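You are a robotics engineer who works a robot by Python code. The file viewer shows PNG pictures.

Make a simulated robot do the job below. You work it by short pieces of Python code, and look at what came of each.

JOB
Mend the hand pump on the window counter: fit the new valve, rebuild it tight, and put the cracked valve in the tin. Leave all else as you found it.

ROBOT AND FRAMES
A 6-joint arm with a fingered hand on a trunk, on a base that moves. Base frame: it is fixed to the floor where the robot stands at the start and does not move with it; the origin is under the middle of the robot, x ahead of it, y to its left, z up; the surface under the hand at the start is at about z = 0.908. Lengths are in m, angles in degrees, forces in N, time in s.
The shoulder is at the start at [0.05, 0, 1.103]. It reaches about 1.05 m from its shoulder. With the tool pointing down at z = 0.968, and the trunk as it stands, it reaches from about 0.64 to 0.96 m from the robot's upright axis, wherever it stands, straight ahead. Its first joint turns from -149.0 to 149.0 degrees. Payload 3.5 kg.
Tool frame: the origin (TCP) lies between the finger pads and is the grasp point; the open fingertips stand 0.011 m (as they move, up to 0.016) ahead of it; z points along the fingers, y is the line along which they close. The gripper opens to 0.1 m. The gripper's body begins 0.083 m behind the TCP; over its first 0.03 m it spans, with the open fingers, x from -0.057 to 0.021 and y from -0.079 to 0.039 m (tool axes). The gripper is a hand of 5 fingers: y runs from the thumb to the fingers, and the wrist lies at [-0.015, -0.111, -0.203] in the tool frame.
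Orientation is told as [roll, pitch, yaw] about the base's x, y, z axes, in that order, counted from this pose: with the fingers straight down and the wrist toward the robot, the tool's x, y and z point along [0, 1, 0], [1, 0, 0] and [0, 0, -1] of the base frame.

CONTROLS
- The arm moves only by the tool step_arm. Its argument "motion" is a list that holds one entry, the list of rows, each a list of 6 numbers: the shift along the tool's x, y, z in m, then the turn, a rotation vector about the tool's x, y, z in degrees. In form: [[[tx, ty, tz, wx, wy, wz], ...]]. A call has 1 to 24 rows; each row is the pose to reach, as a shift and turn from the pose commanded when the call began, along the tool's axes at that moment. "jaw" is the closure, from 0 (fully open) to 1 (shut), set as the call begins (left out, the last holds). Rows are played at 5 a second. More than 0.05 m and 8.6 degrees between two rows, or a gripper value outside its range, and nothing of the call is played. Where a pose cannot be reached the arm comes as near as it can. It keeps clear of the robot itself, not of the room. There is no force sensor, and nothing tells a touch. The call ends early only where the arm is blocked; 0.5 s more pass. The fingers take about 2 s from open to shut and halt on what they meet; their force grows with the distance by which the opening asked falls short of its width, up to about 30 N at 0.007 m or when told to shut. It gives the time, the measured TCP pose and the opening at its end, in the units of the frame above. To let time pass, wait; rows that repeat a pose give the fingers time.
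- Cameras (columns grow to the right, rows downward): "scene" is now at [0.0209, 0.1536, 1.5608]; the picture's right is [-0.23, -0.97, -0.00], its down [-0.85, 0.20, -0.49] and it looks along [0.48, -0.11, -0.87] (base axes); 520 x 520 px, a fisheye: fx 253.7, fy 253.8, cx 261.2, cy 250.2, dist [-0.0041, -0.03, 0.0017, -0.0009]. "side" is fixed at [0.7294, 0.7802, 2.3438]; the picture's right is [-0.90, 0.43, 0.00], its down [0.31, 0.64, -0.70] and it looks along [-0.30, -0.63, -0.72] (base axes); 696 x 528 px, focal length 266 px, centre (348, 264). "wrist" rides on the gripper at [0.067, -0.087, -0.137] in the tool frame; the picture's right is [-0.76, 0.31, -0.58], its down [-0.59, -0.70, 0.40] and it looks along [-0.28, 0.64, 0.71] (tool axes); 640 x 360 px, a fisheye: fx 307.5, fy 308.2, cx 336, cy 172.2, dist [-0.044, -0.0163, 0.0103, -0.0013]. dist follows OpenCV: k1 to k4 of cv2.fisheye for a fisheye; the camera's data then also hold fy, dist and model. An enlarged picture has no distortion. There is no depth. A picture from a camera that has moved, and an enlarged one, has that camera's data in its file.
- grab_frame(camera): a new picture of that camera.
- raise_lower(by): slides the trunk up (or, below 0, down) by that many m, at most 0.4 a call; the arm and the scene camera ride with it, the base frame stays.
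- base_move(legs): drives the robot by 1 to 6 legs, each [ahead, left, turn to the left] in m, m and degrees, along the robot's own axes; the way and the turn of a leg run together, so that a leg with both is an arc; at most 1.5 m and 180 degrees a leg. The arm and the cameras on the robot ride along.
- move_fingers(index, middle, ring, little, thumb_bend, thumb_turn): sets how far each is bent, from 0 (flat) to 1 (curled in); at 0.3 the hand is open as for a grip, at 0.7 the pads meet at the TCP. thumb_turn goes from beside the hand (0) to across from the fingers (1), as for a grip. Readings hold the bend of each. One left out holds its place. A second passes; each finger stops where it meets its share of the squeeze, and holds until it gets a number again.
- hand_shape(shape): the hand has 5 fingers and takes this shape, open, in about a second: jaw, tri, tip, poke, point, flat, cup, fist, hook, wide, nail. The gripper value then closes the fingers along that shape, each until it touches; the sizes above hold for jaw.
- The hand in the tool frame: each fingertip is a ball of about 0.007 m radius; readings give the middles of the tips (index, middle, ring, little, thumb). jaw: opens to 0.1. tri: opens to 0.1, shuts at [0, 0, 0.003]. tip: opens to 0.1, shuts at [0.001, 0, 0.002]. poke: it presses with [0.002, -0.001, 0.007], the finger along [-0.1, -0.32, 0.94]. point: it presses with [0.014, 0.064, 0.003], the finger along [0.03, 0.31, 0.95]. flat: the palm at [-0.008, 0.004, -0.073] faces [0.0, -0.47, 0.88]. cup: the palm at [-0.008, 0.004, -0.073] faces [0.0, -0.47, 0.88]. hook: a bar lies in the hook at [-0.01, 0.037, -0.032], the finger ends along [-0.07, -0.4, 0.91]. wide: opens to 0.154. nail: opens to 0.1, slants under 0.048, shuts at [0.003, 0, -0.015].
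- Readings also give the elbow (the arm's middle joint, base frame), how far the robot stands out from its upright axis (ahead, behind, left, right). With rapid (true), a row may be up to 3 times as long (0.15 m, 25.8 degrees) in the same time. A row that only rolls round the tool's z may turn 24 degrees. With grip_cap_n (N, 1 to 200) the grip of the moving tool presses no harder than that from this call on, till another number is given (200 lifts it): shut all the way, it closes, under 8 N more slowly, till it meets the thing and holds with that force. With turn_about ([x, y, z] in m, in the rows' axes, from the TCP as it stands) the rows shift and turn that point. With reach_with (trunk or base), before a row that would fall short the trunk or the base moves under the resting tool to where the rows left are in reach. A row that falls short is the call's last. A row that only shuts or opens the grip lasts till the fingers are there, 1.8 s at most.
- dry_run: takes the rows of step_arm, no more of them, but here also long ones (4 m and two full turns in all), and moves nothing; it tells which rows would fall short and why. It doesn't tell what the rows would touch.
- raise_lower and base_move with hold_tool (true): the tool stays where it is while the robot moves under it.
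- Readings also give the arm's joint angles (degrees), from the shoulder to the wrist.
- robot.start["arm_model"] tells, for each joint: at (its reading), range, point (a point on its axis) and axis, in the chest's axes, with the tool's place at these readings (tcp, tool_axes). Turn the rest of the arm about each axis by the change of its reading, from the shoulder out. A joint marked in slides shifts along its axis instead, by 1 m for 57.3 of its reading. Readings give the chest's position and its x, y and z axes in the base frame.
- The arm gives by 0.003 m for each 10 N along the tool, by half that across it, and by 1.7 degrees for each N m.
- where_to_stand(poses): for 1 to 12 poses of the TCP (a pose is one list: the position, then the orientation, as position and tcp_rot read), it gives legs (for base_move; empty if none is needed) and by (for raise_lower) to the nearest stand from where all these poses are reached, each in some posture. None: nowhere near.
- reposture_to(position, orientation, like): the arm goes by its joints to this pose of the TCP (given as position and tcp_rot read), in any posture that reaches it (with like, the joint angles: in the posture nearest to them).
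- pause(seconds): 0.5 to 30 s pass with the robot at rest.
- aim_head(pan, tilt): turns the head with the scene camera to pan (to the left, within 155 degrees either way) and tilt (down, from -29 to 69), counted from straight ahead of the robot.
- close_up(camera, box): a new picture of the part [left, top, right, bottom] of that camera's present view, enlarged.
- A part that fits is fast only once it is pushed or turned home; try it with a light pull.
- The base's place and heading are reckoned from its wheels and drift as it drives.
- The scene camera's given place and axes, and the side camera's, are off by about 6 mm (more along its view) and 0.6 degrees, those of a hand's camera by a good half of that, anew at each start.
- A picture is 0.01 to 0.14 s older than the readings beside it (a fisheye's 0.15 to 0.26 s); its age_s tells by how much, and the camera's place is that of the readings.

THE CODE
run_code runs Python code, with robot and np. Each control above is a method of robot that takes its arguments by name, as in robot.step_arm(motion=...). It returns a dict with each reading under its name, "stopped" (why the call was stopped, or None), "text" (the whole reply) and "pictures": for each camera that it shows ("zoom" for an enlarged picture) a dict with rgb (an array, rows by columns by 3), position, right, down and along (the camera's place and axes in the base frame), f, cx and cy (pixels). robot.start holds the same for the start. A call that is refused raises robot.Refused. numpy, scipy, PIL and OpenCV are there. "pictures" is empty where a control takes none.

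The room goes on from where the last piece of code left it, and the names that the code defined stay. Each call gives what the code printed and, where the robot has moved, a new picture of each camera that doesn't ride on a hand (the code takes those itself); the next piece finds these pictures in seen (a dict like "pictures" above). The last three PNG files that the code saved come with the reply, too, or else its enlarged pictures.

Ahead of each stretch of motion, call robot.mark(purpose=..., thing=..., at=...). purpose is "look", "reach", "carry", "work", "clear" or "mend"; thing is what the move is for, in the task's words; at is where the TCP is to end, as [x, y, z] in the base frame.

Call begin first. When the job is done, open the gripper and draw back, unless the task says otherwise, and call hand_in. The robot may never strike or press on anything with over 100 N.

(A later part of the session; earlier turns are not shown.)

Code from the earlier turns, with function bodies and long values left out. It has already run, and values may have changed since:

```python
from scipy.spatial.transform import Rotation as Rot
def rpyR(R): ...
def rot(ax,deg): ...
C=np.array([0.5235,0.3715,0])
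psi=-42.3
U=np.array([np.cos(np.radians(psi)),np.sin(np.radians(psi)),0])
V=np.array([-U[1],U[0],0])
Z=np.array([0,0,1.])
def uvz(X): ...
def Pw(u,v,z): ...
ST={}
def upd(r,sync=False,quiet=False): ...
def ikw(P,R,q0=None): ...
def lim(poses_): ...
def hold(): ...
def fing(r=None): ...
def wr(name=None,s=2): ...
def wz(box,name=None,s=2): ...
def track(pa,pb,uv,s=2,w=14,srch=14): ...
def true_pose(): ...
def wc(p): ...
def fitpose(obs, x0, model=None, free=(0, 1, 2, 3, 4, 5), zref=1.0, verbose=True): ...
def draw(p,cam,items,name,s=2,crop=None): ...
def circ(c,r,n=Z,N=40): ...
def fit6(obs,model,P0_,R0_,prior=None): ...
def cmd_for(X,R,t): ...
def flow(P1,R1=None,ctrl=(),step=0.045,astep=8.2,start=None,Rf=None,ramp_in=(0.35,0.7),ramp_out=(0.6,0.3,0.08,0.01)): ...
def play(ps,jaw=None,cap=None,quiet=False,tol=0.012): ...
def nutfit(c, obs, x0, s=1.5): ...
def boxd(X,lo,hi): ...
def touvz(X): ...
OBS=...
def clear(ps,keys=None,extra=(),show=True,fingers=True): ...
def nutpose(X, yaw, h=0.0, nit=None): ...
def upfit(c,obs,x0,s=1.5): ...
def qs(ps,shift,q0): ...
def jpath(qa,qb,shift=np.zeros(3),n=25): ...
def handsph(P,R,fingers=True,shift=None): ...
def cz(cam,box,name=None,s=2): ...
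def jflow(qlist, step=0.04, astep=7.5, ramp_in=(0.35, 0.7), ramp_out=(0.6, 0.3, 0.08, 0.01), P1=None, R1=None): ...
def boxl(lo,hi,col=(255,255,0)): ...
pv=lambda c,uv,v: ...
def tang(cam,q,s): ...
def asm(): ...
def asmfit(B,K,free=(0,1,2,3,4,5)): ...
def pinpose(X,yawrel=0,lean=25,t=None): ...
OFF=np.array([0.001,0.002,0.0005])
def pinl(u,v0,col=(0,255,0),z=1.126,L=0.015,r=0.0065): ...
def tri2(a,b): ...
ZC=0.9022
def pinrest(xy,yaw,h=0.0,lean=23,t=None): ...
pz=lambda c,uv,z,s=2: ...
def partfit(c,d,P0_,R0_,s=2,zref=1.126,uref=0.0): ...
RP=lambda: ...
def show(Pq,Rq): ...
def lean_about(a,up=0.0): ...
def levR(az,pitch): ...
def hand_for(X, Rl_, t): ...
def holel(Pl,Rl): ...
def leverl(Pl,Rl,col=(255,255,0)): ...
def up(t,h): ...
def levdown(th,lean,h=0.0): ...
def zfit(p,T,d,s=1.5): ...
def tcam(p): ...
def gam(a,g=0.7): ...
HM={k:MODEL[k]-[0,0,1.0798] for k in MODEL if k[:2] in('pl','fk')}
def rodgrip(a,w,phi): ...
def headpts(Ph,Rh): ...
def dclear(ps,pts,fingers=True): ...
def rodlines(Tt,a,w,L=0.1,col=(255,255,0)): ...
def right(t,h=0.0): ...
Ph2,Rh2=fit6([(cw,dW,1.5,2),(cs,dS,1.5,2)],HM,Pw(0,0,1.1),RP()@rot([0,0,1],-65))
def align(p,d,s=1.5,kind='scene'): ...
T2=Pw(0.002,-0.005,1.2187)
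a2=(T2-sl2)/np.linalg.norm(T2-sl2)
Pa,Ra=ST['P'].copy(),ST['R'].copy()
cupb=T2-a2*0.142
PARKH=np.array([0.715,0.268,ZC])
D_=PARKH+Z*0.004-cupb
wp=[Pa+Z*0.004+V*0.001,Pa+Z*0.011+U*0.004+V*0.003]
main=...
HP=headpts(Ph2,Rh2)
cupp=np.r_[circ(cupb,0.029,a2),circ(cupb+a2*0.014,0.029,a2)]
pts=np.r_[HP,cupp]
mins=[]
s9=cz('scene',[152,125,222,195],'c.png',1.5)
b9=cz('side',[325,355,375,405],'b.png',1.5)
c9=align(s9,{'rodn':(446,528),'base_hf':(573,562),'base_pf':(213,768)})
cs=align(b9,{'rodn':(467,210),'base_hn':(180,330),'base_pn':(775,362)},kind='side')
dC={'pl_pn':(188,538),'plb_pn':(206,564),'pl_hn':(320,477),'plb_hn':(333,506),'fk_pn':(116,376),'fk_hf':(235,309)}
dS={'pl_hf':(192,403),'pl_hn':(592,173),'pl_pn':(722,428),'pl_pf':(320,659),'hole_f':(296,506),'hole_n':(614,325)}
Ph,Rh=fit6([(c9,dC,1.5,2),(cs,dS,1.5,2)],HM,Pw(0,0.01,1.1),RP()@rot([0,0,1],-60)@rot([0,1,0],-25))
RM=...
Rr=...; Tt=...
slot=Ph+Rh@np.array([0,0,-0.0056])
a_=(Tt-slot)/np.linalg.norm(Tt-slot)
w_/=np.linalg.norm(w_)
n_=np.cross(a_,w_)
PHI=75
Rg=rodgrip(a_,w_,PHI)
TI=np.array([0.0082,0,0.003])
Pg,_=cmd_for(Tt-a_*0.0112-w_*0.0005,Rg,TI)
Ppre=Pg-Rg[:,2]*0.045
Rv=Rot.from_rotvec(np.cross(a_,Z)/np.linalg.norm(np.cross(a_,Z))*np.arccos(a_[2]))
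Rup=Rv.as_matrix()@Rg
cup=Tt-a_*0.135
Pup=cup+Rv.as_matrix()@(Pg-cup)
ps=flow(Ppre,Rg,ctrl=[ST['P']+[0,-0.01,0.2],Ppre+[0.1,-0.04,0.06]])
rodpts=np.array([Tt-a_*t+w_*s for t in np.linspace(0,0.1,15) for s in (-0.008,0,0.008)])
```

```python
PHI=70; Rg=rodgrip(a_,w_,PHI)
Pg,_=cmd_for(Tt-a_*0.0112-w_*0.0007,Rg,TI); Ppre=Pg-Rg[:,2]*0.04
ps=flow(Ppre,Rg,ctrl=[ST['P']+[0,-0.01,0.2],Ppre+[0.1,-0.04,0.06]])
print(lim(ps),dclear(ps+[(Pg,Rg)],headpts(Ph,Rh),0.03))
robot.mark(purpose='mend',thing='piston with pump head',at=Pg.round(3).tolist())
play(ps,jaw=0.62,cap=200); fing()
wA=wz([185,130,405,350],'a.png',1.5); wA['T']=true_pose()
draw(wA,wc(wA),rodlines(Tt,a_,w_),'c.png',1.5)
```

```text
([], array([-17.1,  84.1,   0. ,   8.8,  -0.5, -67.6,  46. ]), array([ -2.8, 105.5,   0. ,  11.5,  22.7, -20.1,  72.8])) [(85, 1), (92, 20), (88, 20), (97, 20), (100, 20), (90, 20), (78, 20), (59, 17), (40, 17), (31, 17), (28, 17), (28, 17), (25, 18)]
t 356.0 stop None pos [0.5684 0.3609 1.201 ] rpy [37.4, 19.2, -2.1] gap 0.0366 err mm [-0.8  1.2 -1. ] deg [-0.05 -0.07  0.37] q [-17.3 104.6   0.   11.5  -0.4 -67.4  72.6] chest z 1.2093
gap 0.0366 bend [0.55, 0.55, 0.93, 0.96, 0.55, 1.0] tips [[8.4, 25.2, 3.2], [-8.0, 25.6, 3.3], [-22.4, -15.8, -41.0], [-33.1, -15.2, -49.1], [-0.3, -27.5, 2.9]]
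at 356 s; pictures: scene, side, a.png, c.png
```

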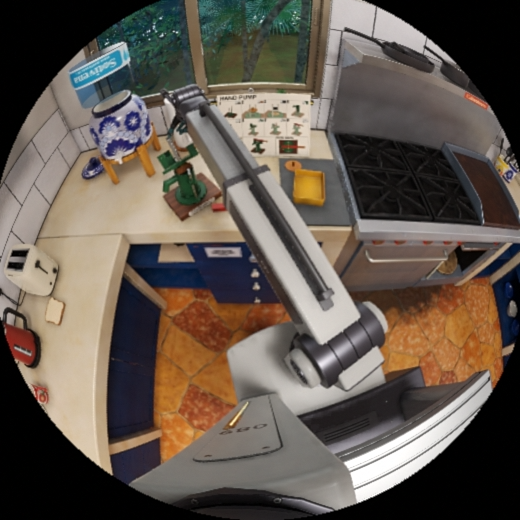

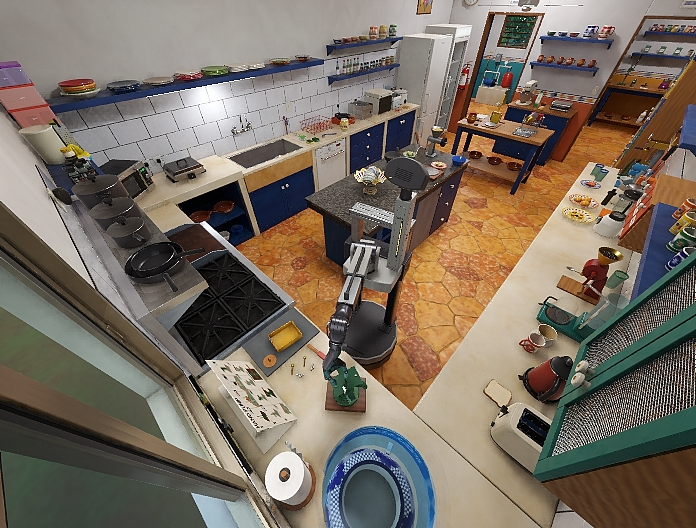

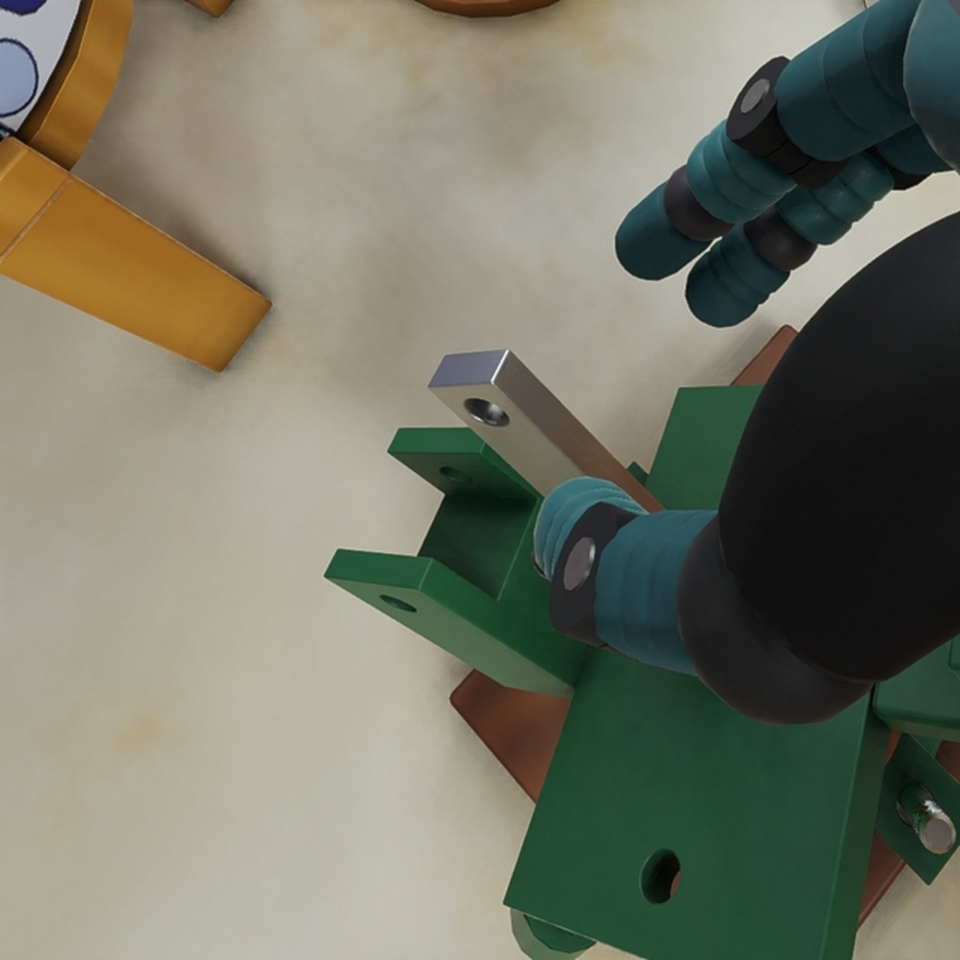

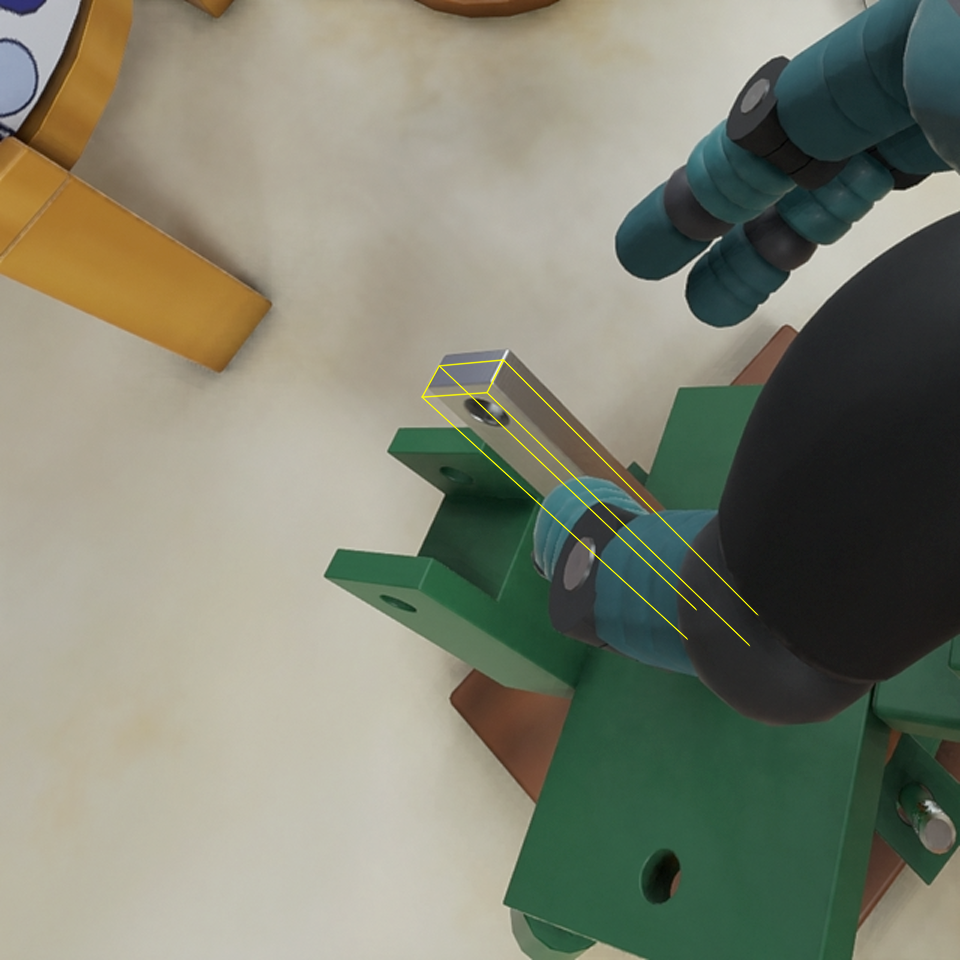

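```python
cw=wc(wA)
dW={'pl_pf':(679,387),'pl_pn':(504,906),'hole_n':(660,876),'fk_pf':(400,428),'fk_pfi':(387,453),'fk_pni':(337,549),'fk_pn':(324,577),'fk_hni':(433,559),'fk_hn':(421,590)}
Pq,Rq=fit6([(cw,dW,1.5,2)],HM,Ph,Rh,prior=np.array([1,1,1,.004,.004,.004])); sh=Pq-Ph; print('head shift in tool',(Rg.T@sh*1000).round(1))
x=fitpose([(cw,{'base_pf':(449,699),'base_hf':(790,324),'rodn':(936,834)},1.5,2)],[C[0],C[1],0,0,0,psi],free=(0,1,2)); print('base shift in tool',(Rg.T@np.array([x[0]-C[0],x[1]-C[1],x[2]])*1000).round(1))
Rr=np.array([w_,n_,a_]).T
T3,_=fit6([(cw,{'pf':(444,356),'pn':(428,387),'hn':(492,383),'hf':(509,349),'holen':(487,412)},1.5,2)],RM,Tt+sh,Rr,prior=np.array([.0007,.0007,.0007,.01,.01,.01])); print('rod shift in tool',(Rg.T@(T3-Tt)*1000).round(1))
Pg,_=cmd_for(T3-a_*0.0112-w_*0.0007,Rg,TI+[0,0.0005,0])
play(flow(Pg,Rg,step=0.014),jaw=0.76); fing(); e0=ST['Pm']-ST['P']
wB0=wz([265,150,385,270],'c.png',1.5); wB0['T']=true_pose()
draw(wB0,wc(wB0),rodlines(T3,a_,w_),'c.png',1.5)
```

```text
rms 0.54
head shift in tool [ 0.9  1.3 -1.2]
pose [  0.5312   0.3381   0.0006   0.       0.     -28.5496] rms 1.15 max 2.7
base shift in tool [ 0.9  1.3 -0.6]
rms 0.37
rod shift in tool [ 0.4  1.5 -1.4]
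t 357.5 stop None pos [0.5594 0.3846 1.1715] rpy [37.4, 19.2, -2.1] gap 0.0233 err mm [-1.8  0.8 -1.5] deg [-0.05 -0.07  0.37] q [-19.1 102.    0.   11.8  -1.6 -64.9  74.5] chest z 1.2093
gap 0.0233 bend [0.61, 0.6, 0.94, 0.96, 0.61, 1.0] tips [[9.1, 19.6, 4.4], [-8.5, 18.8, 3.9], [-23.0, -16.9, -40.5], [-33.7, -16.4, -49.3], [-0.3, -18.9, 3.4]]
at 358 s; pictures: scene, side, c.png
```

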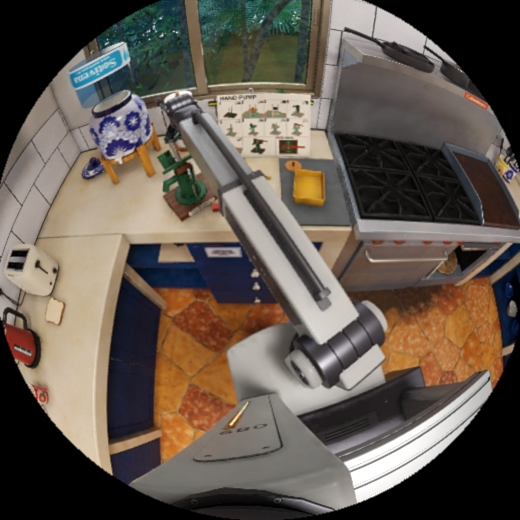

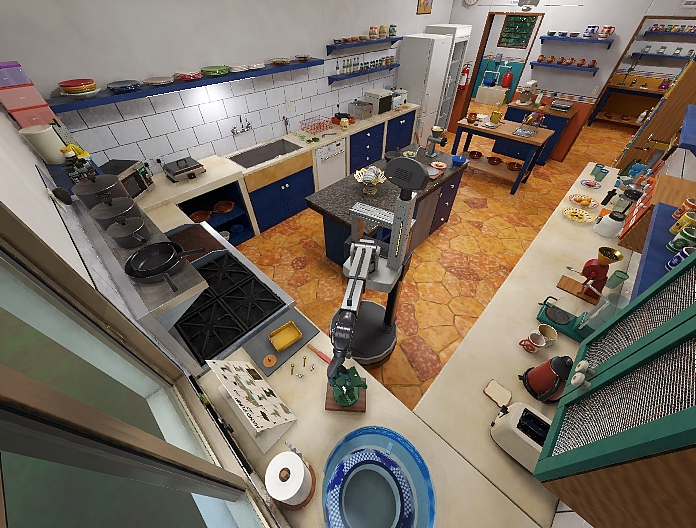

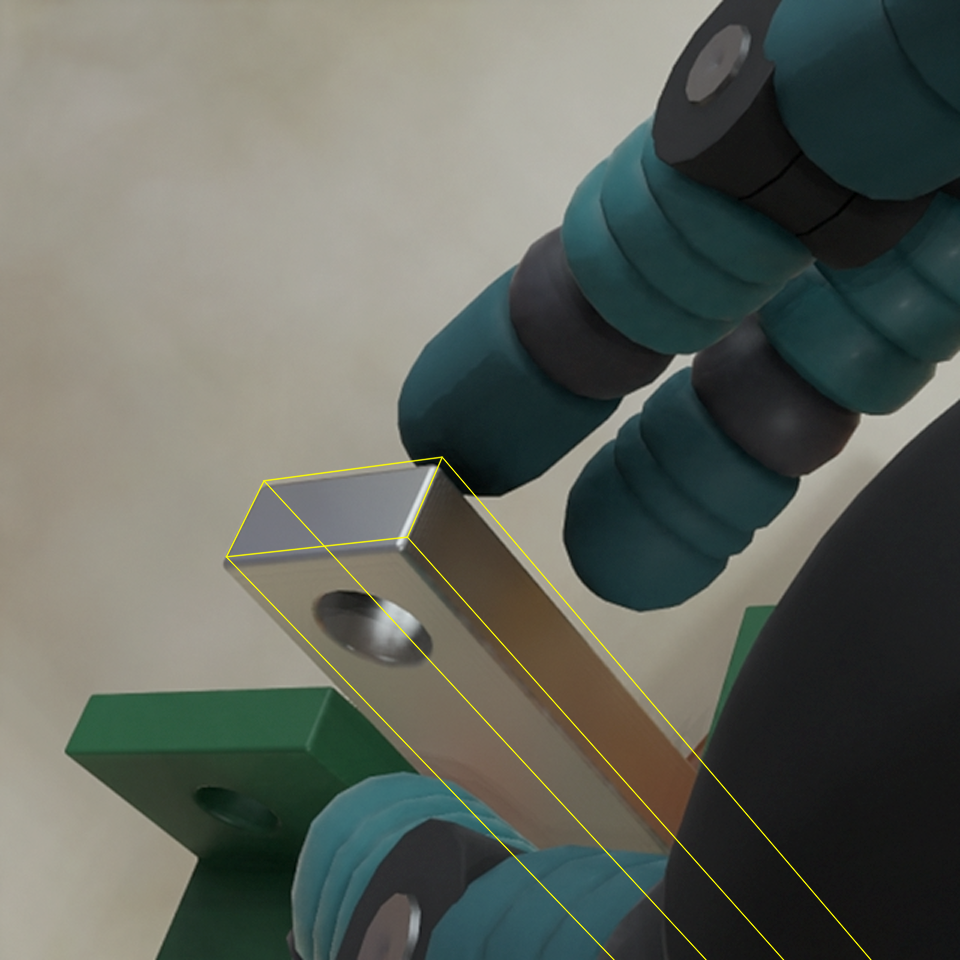

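```python
play(hold(),jaw=1.0,cap=200); fing()
wB=wz([265,150,385,270]); wB['T']=true_pose(); b7=cz('side',[330,360,360,390],'b.png',1.5)
draw(wB,wc(wB),rodlines(T3,a_,w_),'a.png',1.5)
print('pushed tool xyz',(Rg.T@(ST['Pm']-ST['P']-e0)*1000).round(1))
P,R=true_pose()
for t in ST['r']['fingertips']: print((Rr.T@(P+R@np.array(t)-T3)*1000).round(1))
```

```text
t 359.2 stop None pos [0.5592 0.3849 1.1717] rpy [37.4, 19.2, -2.1] gap 0.006 err mm [-2.   1.1 -1.3] deg [-0.05 -0.07  0.37] q [-19.1 102.    0.   11.8  -1.6 -64.8  74.5] chest z 1.2093
gap 0.006 bend [0.69, 0.67, 0.97, 1.0, 0.7, 1.0] tips [[7.9, 9.4, 2.7], [-8.2, 11.0, 3.7], [-23.7, -17.9, -46.7], [-31.4, -17.1, -55.0], [0.4, -6.1, 1.8]]
pushed tool xyz [ 0.3 -0.3  0.1]
[ -0.3   8.9 -11.4]
[  4.3  10.5 -26.8]
[ 56.9 -18.5 -24. ]
[ 67.4 -17.7 -28.4]
[  3.1  -6.6 -18.1]
at 359 s; pictures: scene, side, b.png, a.png
```

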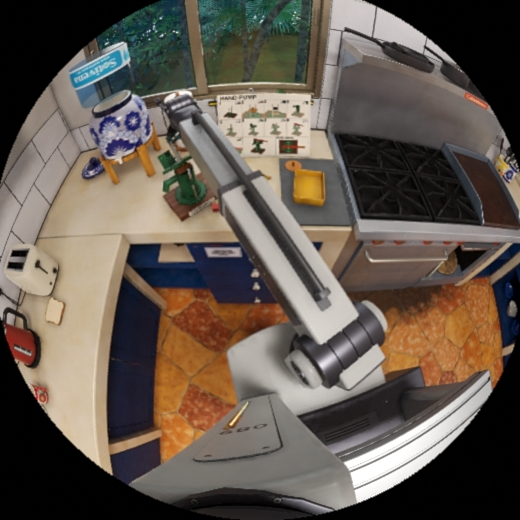

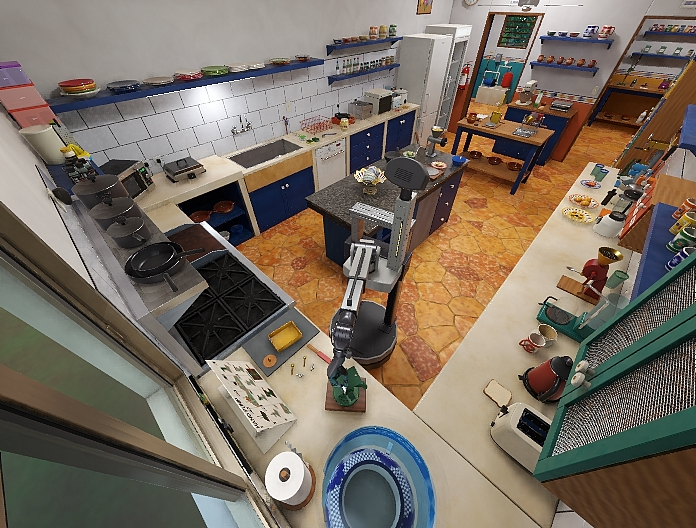

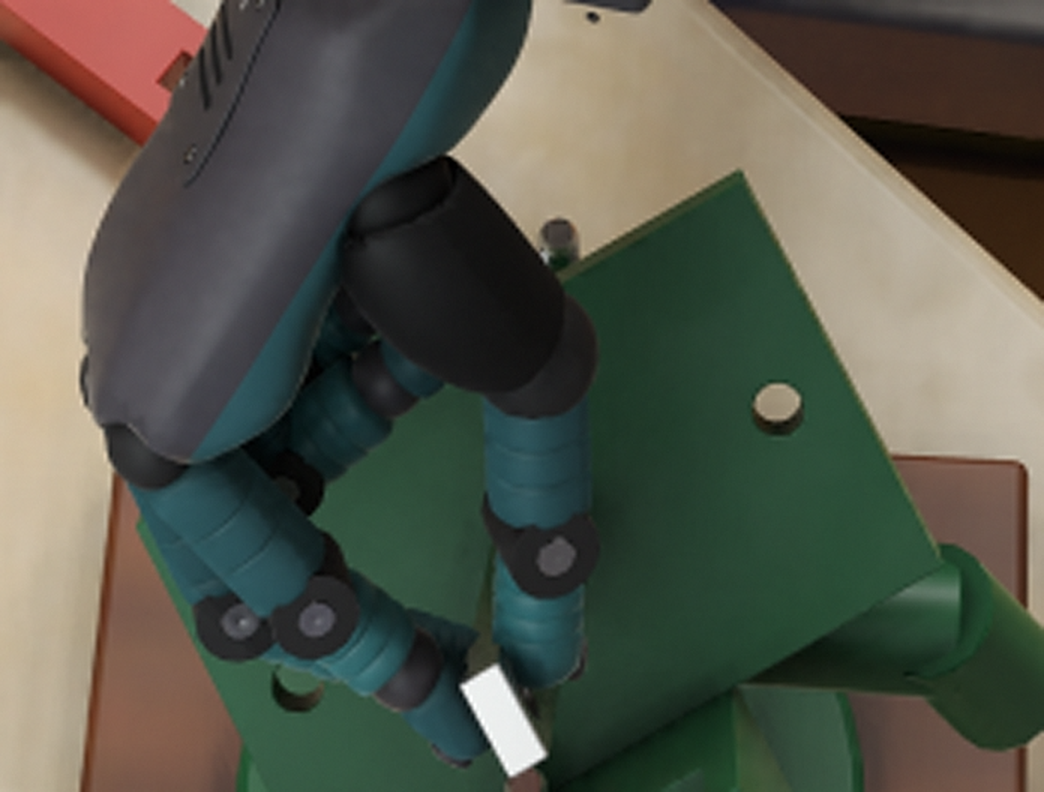

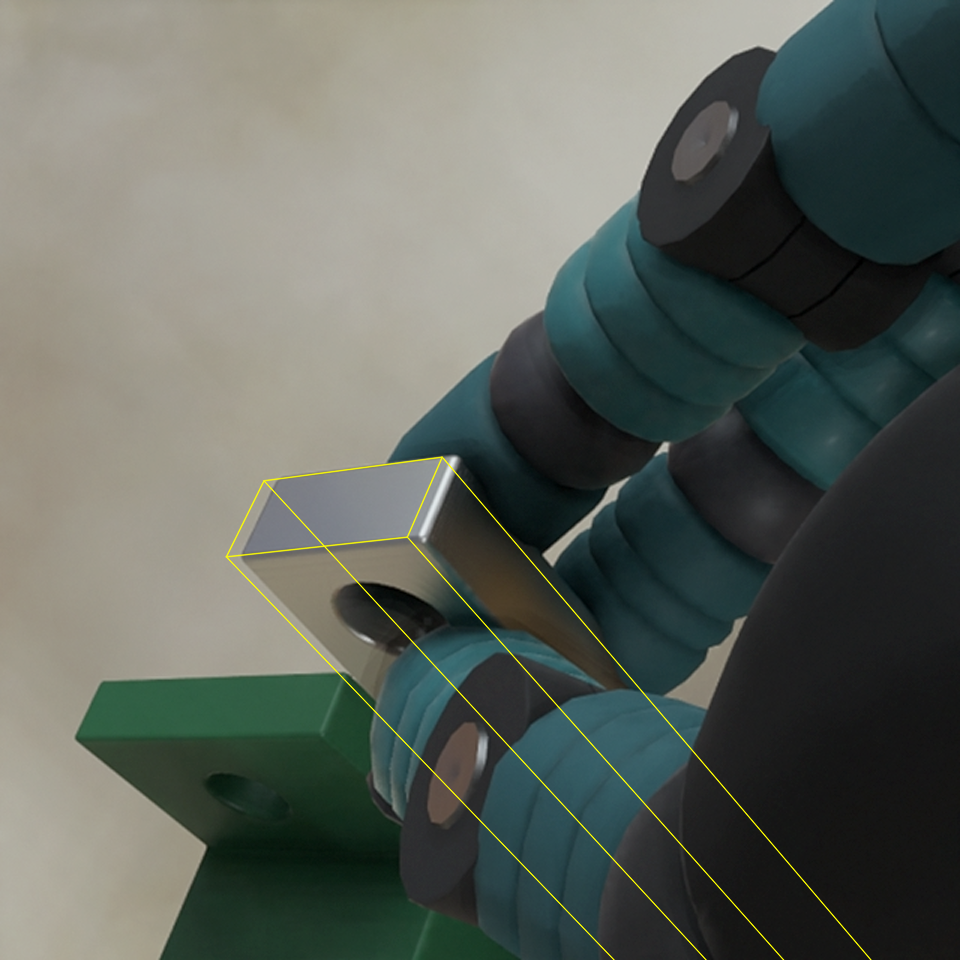

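```python
rv=Rv.as_rotvec(); Pa,Ra=ST['P'].copy(),ST['R'].copy(); cup=T3-a_*0.135; cupc=cup-OFF
dT=Pw(-0.002,0.003,1.0835)+(T3-Tt)-cup; print(dT)
def right(t,h):
    M=Rot.from_rotvec(rv*t).as_matrix(); return (cupc+M@(Pa-cupc)+dT*[t,t,h],M@Ra)
ps=[right(t,h) for t,h in ((0.03,0),(0.1,0),(0.21,0.05),(0.34,0.1),(0.48,0.2),(0.62,0.35),(0.75,0.55),(0.86,0.75),(0.94,0.9),(0.985,0.98),(1,1))]
print(lim(ps)); robot.mark(purpose='mend',thing='piston with pump head',at=ps[-1][0].round(3).tolist())
play(ps); fing()
wC1=wz([265,150,385,270],'a.png',1.5); wC=wz([165,130,405,360]); wC['T']=true_pose(); b8=cz('side',[325,350,375,400],'b.png',1.5); s8=cz('scene',[152,125,222,195],'c.png',1.5)
print([track(wB,wC1,uv,s=1.5,w=20,srch=50).round(1) for uv in [(242,556),(425,540),(388,618)]])
```

```text
[0.0044 0.0117 0.008 ]
([], array([-18.8,  95.1,   0. ,   3.2,  -1.5, -63.8,  71.2]), array([-17.4, 102. ,   0. ,  11.5,   6.3, -21.1,  74.8]))
t 362.6 stop None pos [0.5297 0.3329 1.203 ] rpy [69.7, 0.1, 3.5] gap 0.0044 err mm [-0.2 -0.2  0.7] deg [-0.31  0.08  0.28] q [-17.5  95.3   0.    3.2   6.5 -21.6  70.9] chest z 1.209
gap 0.0044 bend [0.69, 0.67, 1.0, 1.0, 0.7, 1.0] tips [[6.0, 9.2, 3.0], [-10.2, 9.7, 4.0], [-23.5, -19.3, -54.7], [-32.2, -16.9, -63.0], [-3.2, -5.7, 1.6]]
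[array([  4.5, -35.6]), array([13. , 27.8]), array([18.1, 30.4])]
at 363 s; pictures: scene, side, a.png, b.png, c.png
```

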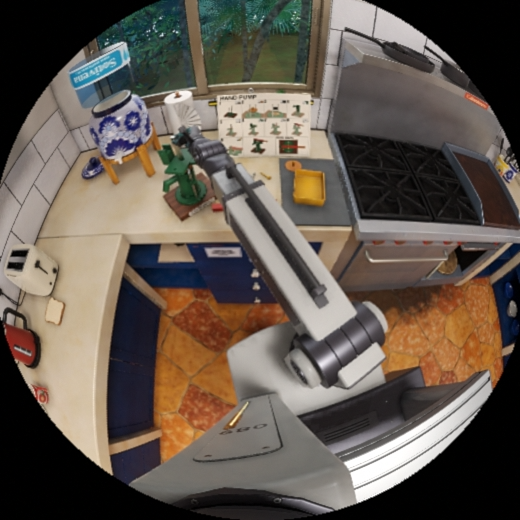

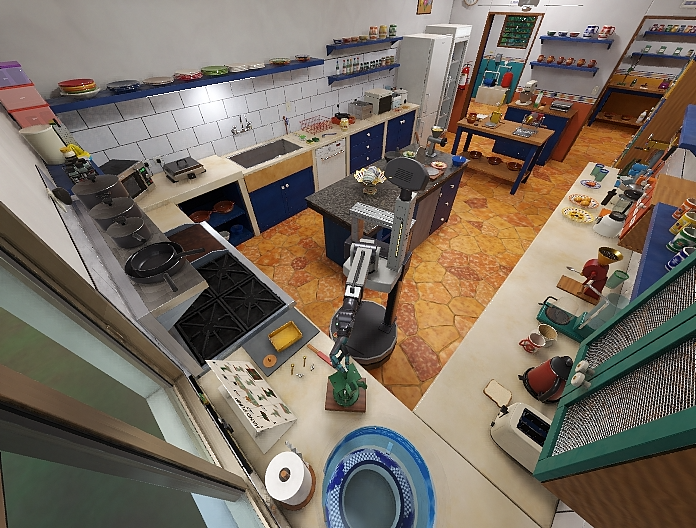

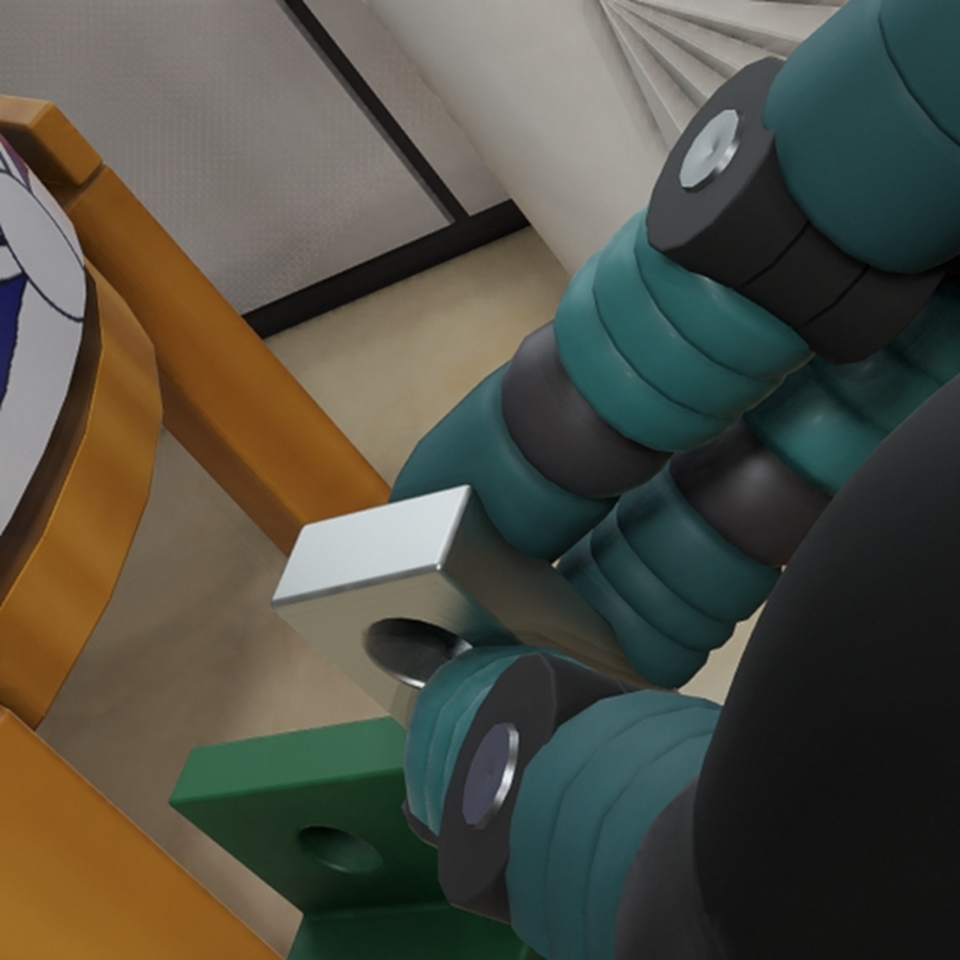

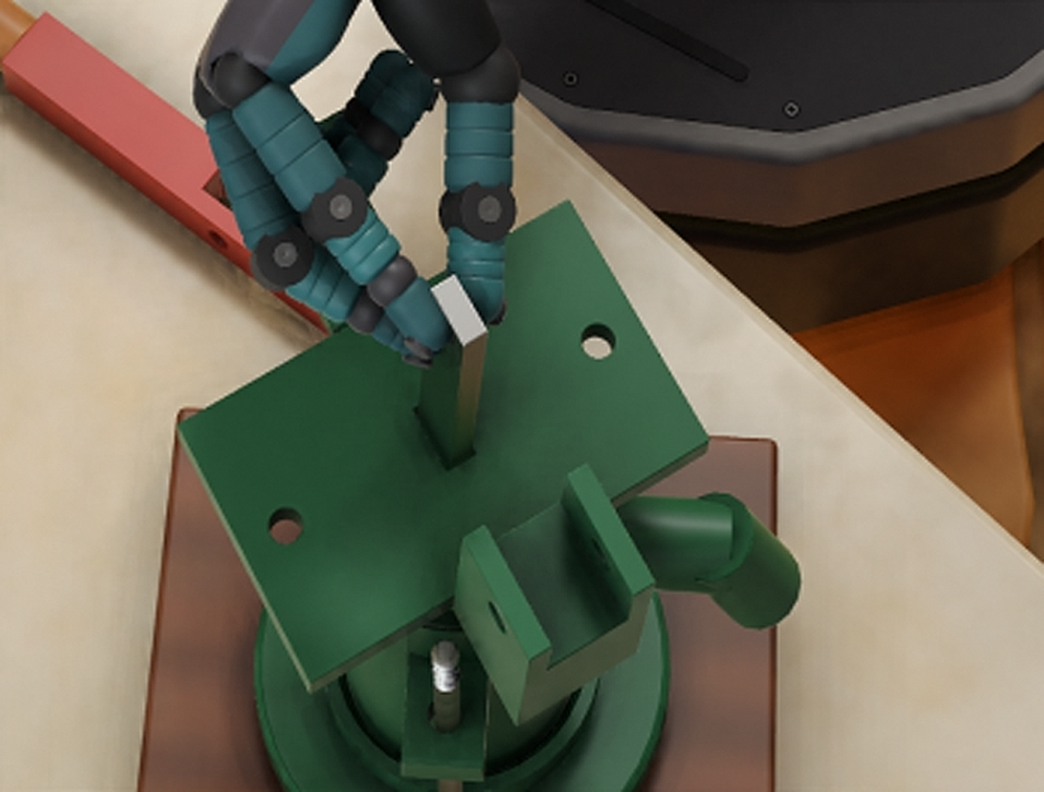

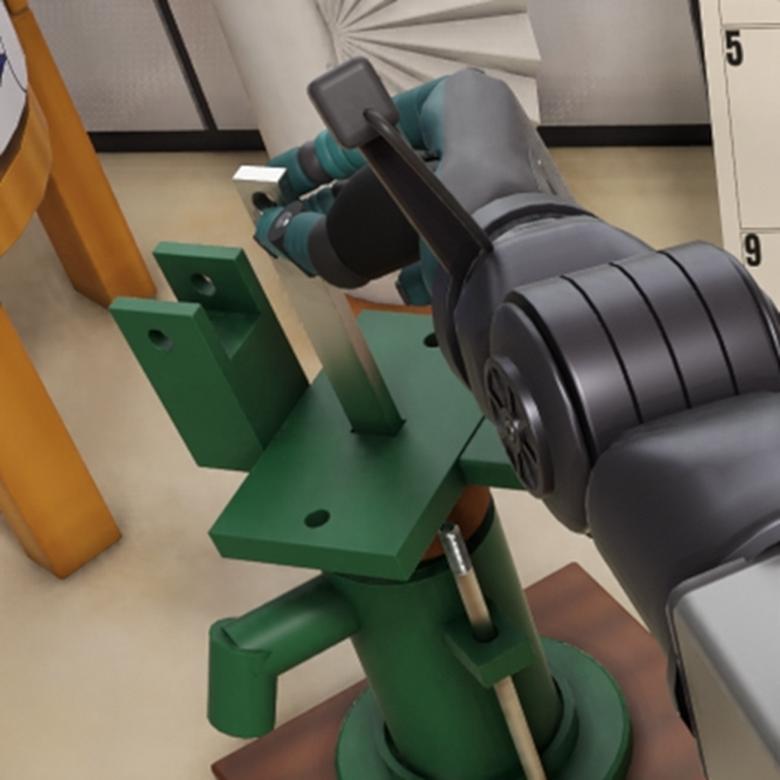

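```python
upd(robot.pause(seconds=1.5)); fing()
wC2=wz([265,150,385,270],'a.png',1.5)
print([track(wC1,wC2,uv,s=1.5,w=20,srch=40).round(1) for uv in [(275,603),(440,569),(420,650),(172,801)]])
wC=wz([165,130,405,360],'c.png',1.5); wC['T']=true_pose(); b8=cz('side',[325,350,375,400],'b.png',1.5); s8=cz('scene',[152,125,222,195])
```

```text
t 364.1 stop None pos [0.5297 0.333  1.203 ] rpy [69.7, 0.1, 3.5] gap 0.0001 err mm [-0.2 -0.1  0.7] deg [-0.31  0.08  0.28] q [-17.5  95.3   0.    3.2   6.5 -21.6  70.9] chest z 1.209
gap 0.0001 bend [0.68, 0.68, 1.0, 1.0, 0.7, 1.0] tips [[10.8, 9.2, 3.2], [-10.2, 9.7, 4.0], [-23.5, -19.3, -54.7], [-32.2, -16.9, -63.0], [-1.8, -7.6, 1.9]]
[array([-2.1, -5. ]), array([-3. , -3.8]), array([-4. , -3.3]), array([2.5, 0.3])]
at 364 s; pictures: scene, side, a.png, c.png, b.png
```

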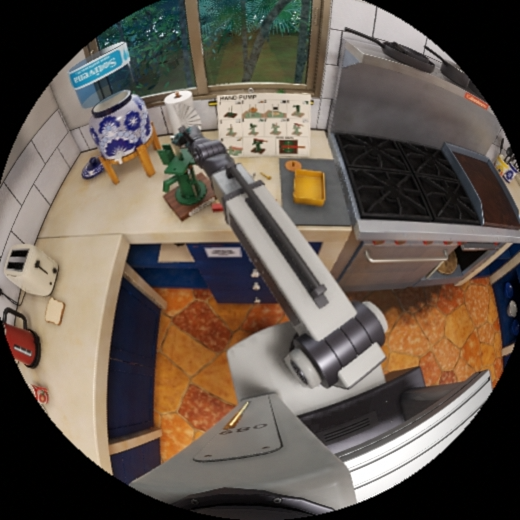

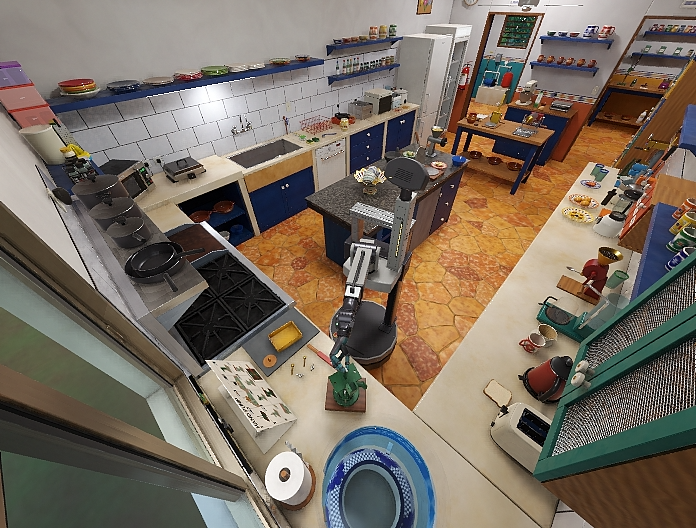

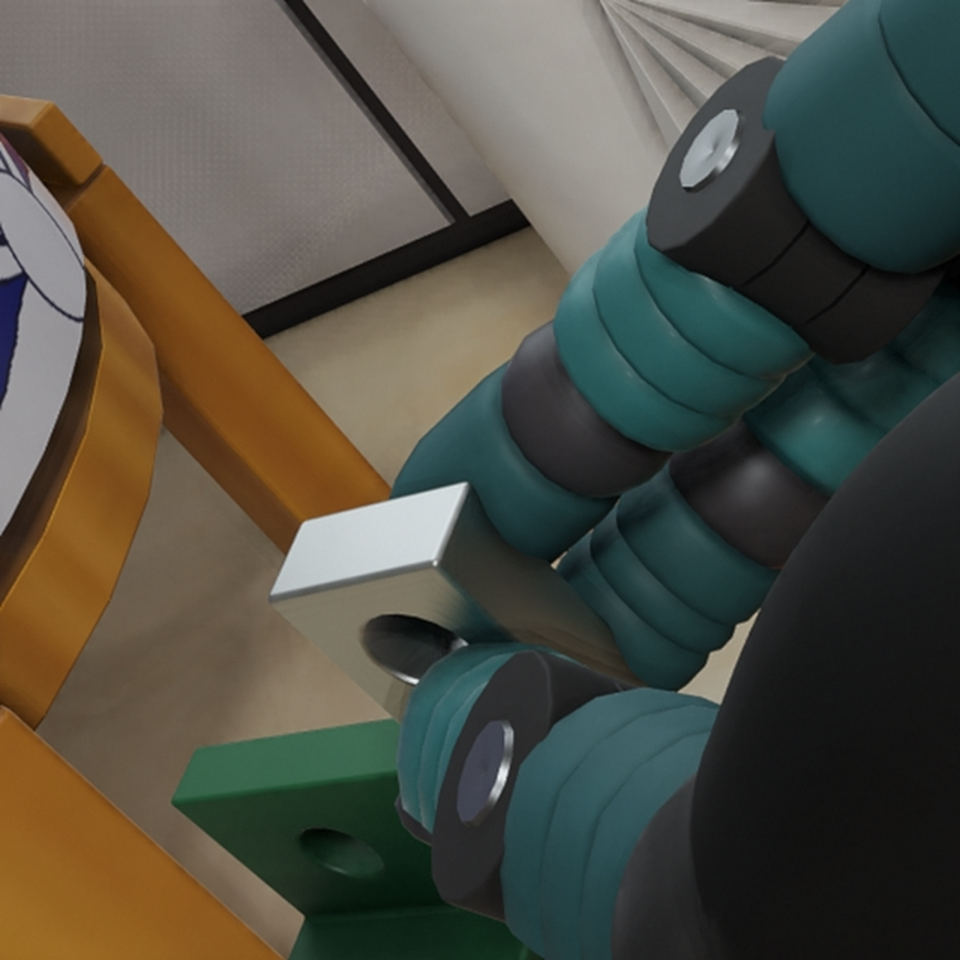

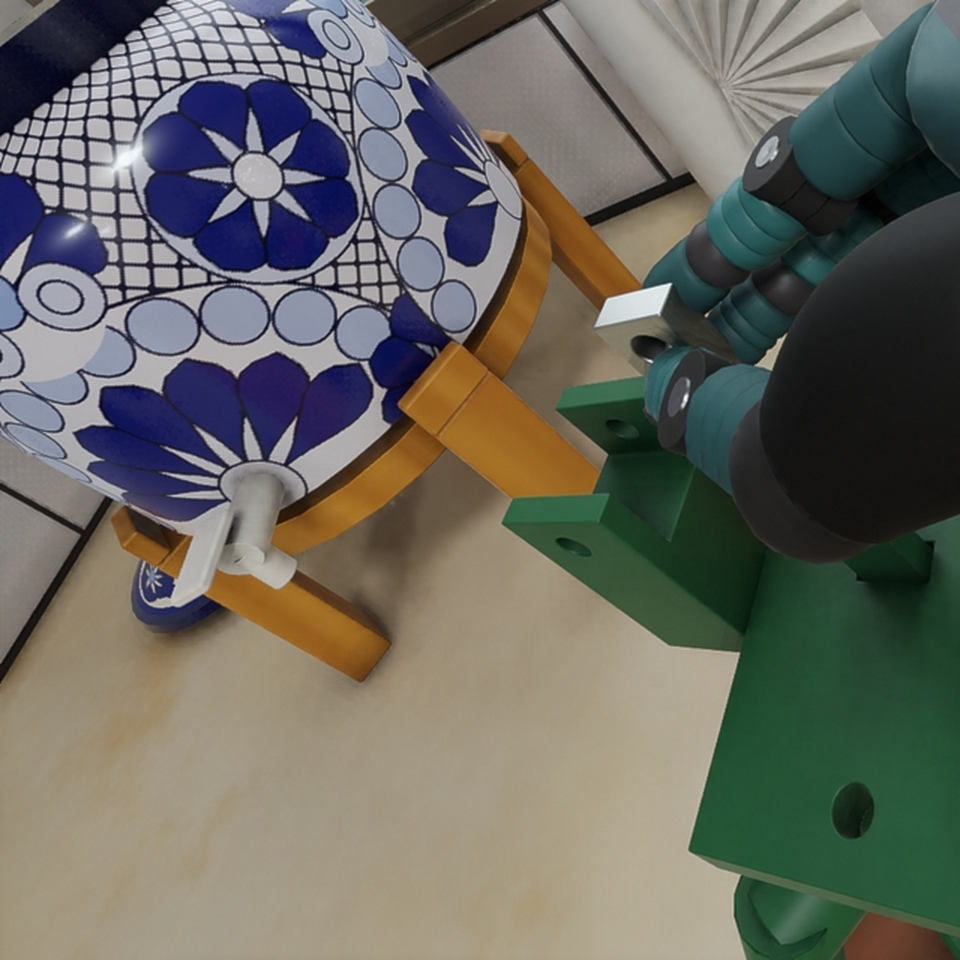

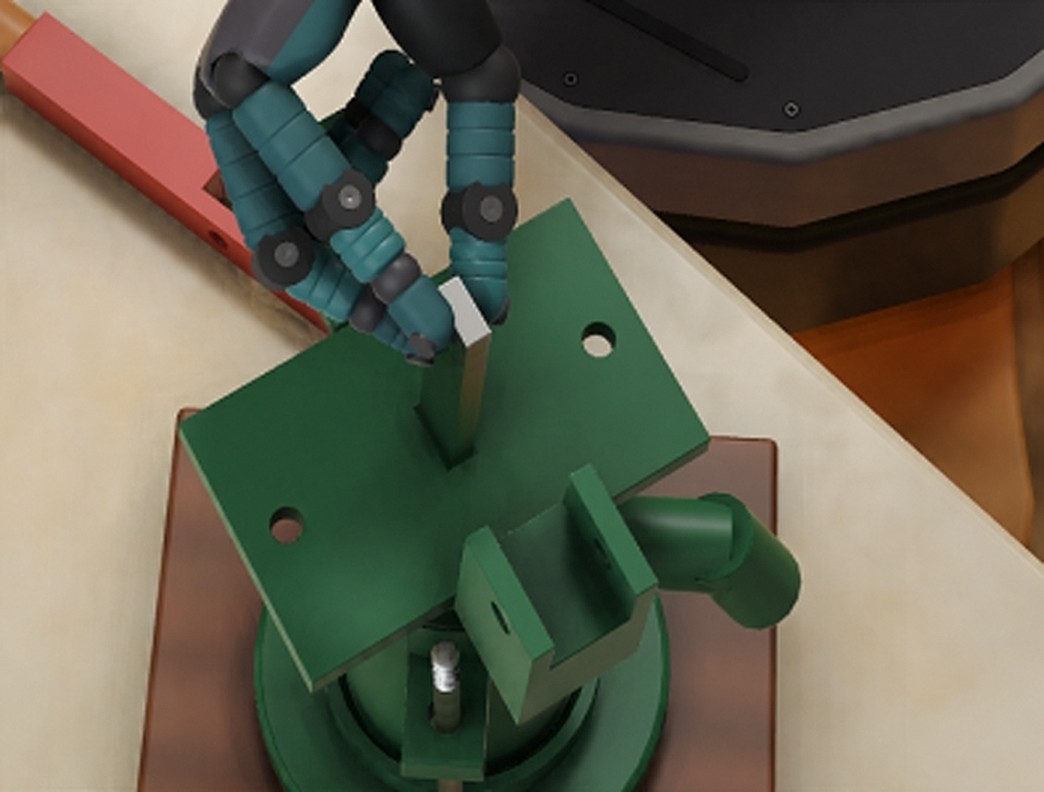

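```python
cw=wc(wC); cs=align(b8,{'rodf':(445,652),'base_hn':(180,409),'base_pn':(775,441)},kind='side')
dW={'pl_pn':(689,850),'hole_n':(853,810),'fk_pn':(502,524),'fk_pni':(512,498),'fk_hn':(599,522),'fk_hni':(609,494),'fk_pfi':(555,411),'fk_pf':(565,389)}
dS={'pl_hf':(179,425),'pl_hn':(569,199),'pl_pn':(710,436),'pl_pf':(311,682),'hole_f':(287,525),'hole_n':(598,339)}
Ph2,Rh2=fit6([(cw,dW,1.5,2),(cs,dS,1.5,2)],HM,Pw(0,0,1.11),RP()@rot([0,0,1],-58)); show(Ph2,Rh2)
T2,Rr2=fit6([(cw,{'pn':(595,327),'pf':(607,298),'hf':(673,284),'hn':(660,315)},1.5,2),(cs,{'hn':(458,276),'pn':(491,333),'pf':(470,346)},1.5,2)],RM,Ph2+Rh2[:,2]*0.102,Rh2,prior=np.array([1,1,1,.05,.05,.05])); show(T2,Rr2)
sl2=Ph2+Rh2@np.array([0,0,-0.0056]); a2=(T2-sl2)/np.linalg.norm(T2-sl2); cupb=T2-a2*0.143; print('axis',(RP().T@a2).round(3),'cup bottom',(uvz(cupb)*1000).round(1), 'top above plate',(T2-Ph2)@Rh2[:,2])
P,R=true_pose()
for t in ST['r']['fingertips']: print((Rr2.T@(P+R@np.array(t)-T2)*1000).round(1))
wC3=wz([265,150,385,270],'a.png',1.5); s9=cz('scene',[172,155,212,195],'c.png',1.5); b9=cz('side',[338,358,358,378],'b.png',1.2)
```

```text
align [ 1.3 -2.4  0.2  2.6 -1.4 -0. ]
rms 0.95
uvz [   4.2   -3.8 1111.5] rot about u,v,z [ -3.87  -3.93 -56.67]
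rms 2.74
uvz [   0.1    4.3 1214.3] rot about u,v,z [ -3.09  -3.85 -56.85]
axis [-0.039  0.079  0.996] cup bottom [   5.7   -7.  1071.8] top above plate 0.10310906144396316
[-1.2  8.1 -3.6]
[  3.7   8.8 -24. ]
[ 63.1 -21.7 -21.6]
[ 73.5 -19.4 -27.7]
[  3.1  -8.6 -15.6]
at 364 s; pictures: a.png, c.png, b.png
```

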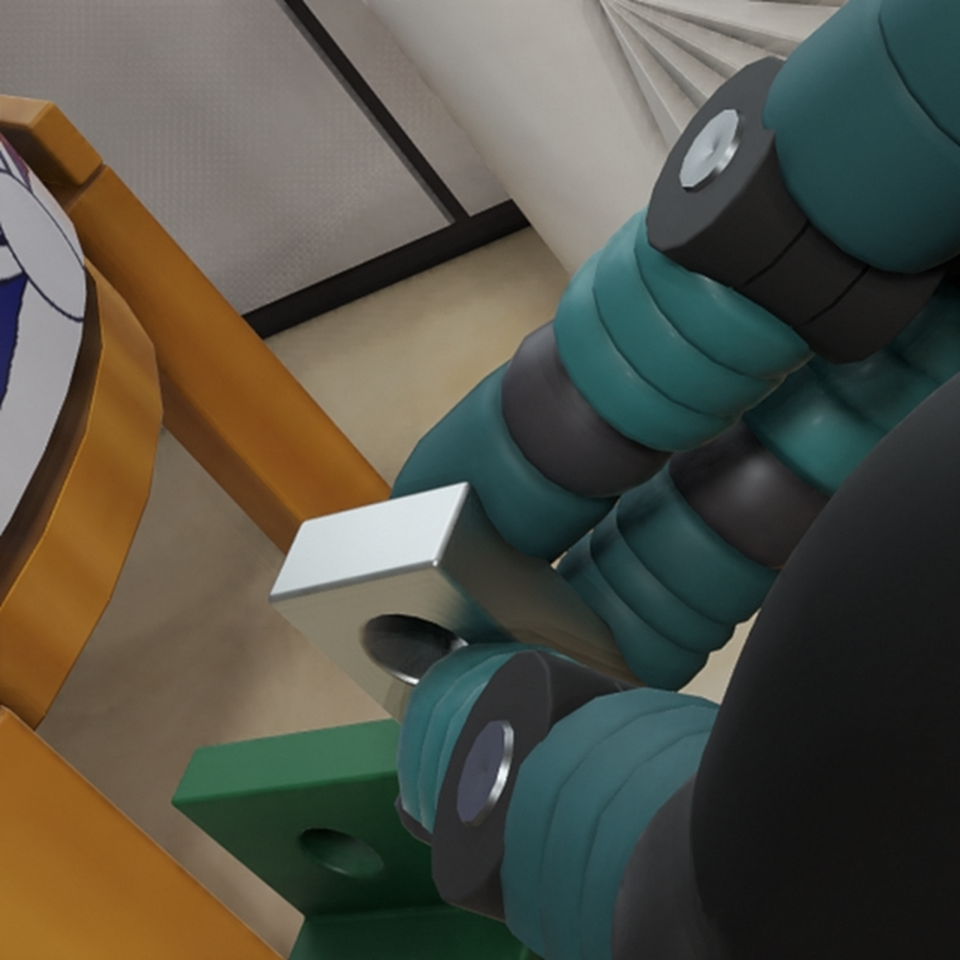

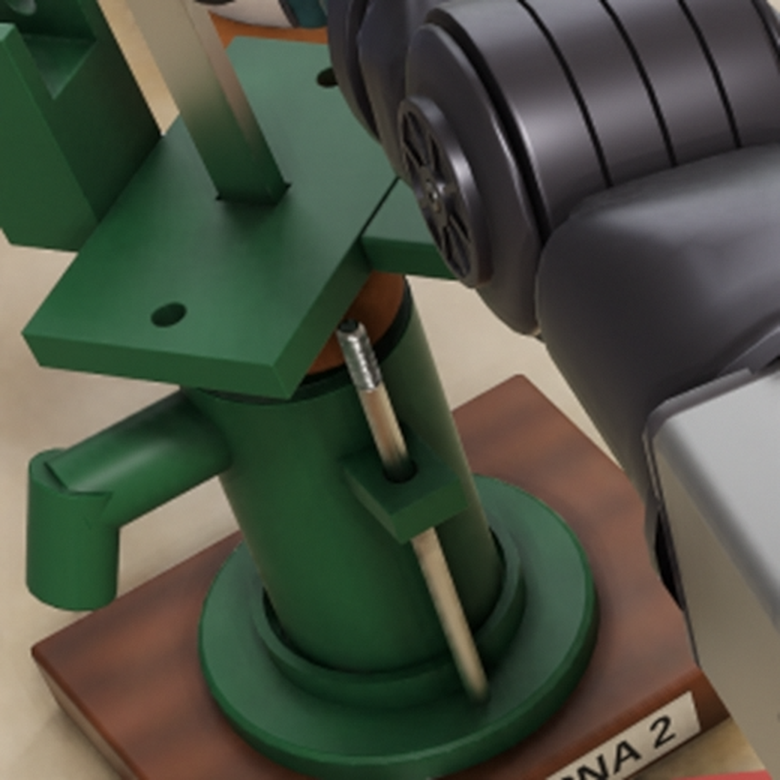

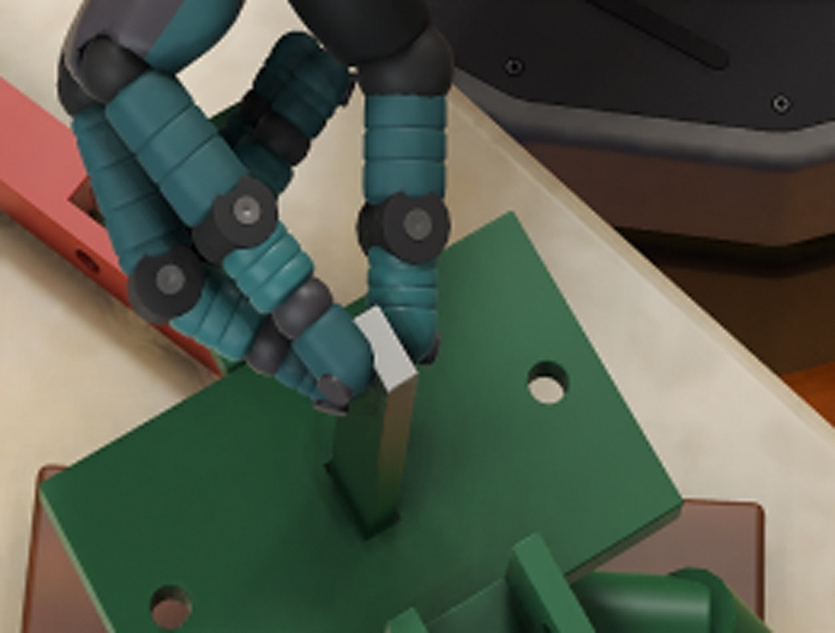

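```python
ps=[right(t,h) for t,h in ((0.96,0.95),(0.87,0.8),(0.74,0.6),(0.59,0.4),(0.44,0.25),(0.29,0.15),(0.16,0.08),(0.07,0.04),(0.015,0.02),(0,0))]
robot.mark(purpose='mend',thing='piston with pump head',at=(Pa-a_*0.012).round(3).tolist())
play(ps); fing()
wB=wz([265,150,385,270]); wB['T']=true_pose(); s9=cz('scene',[152,125,222,195],'c.png',1.5); b9=cz('side',[325,355,375,405],'b.png',1.5)
draw(wB,wc(wB),rodlines(T3,a_,w_),'a.png',1.5)
```

```text
t 366.6 stop None pos [0.5571 0.3821 1.1767] rpy [37.7, 19.1, -1.8] gap 0.0022 err mm [-4.1 -1.7  3.7] deg [ 0.23 -0.18  0.57] q [-19.  102.3   0.   11.7  -1.3 -64.9  74.2] chest z 1.2093
gap 0.0022 bend [0.71, 0.7, 1.0, 1.0, 0.7, 1.0] tips [[7.2, 6.7, 2.4], [-9.1, 7.7, 2.9], [-23.5, -19.3, -54.7], [-32.2, -16.9, -63.0], [5.0, -8.2, 3.7]]
at 367 s; pictures: scene, side, c.png, b.png, a.png
```

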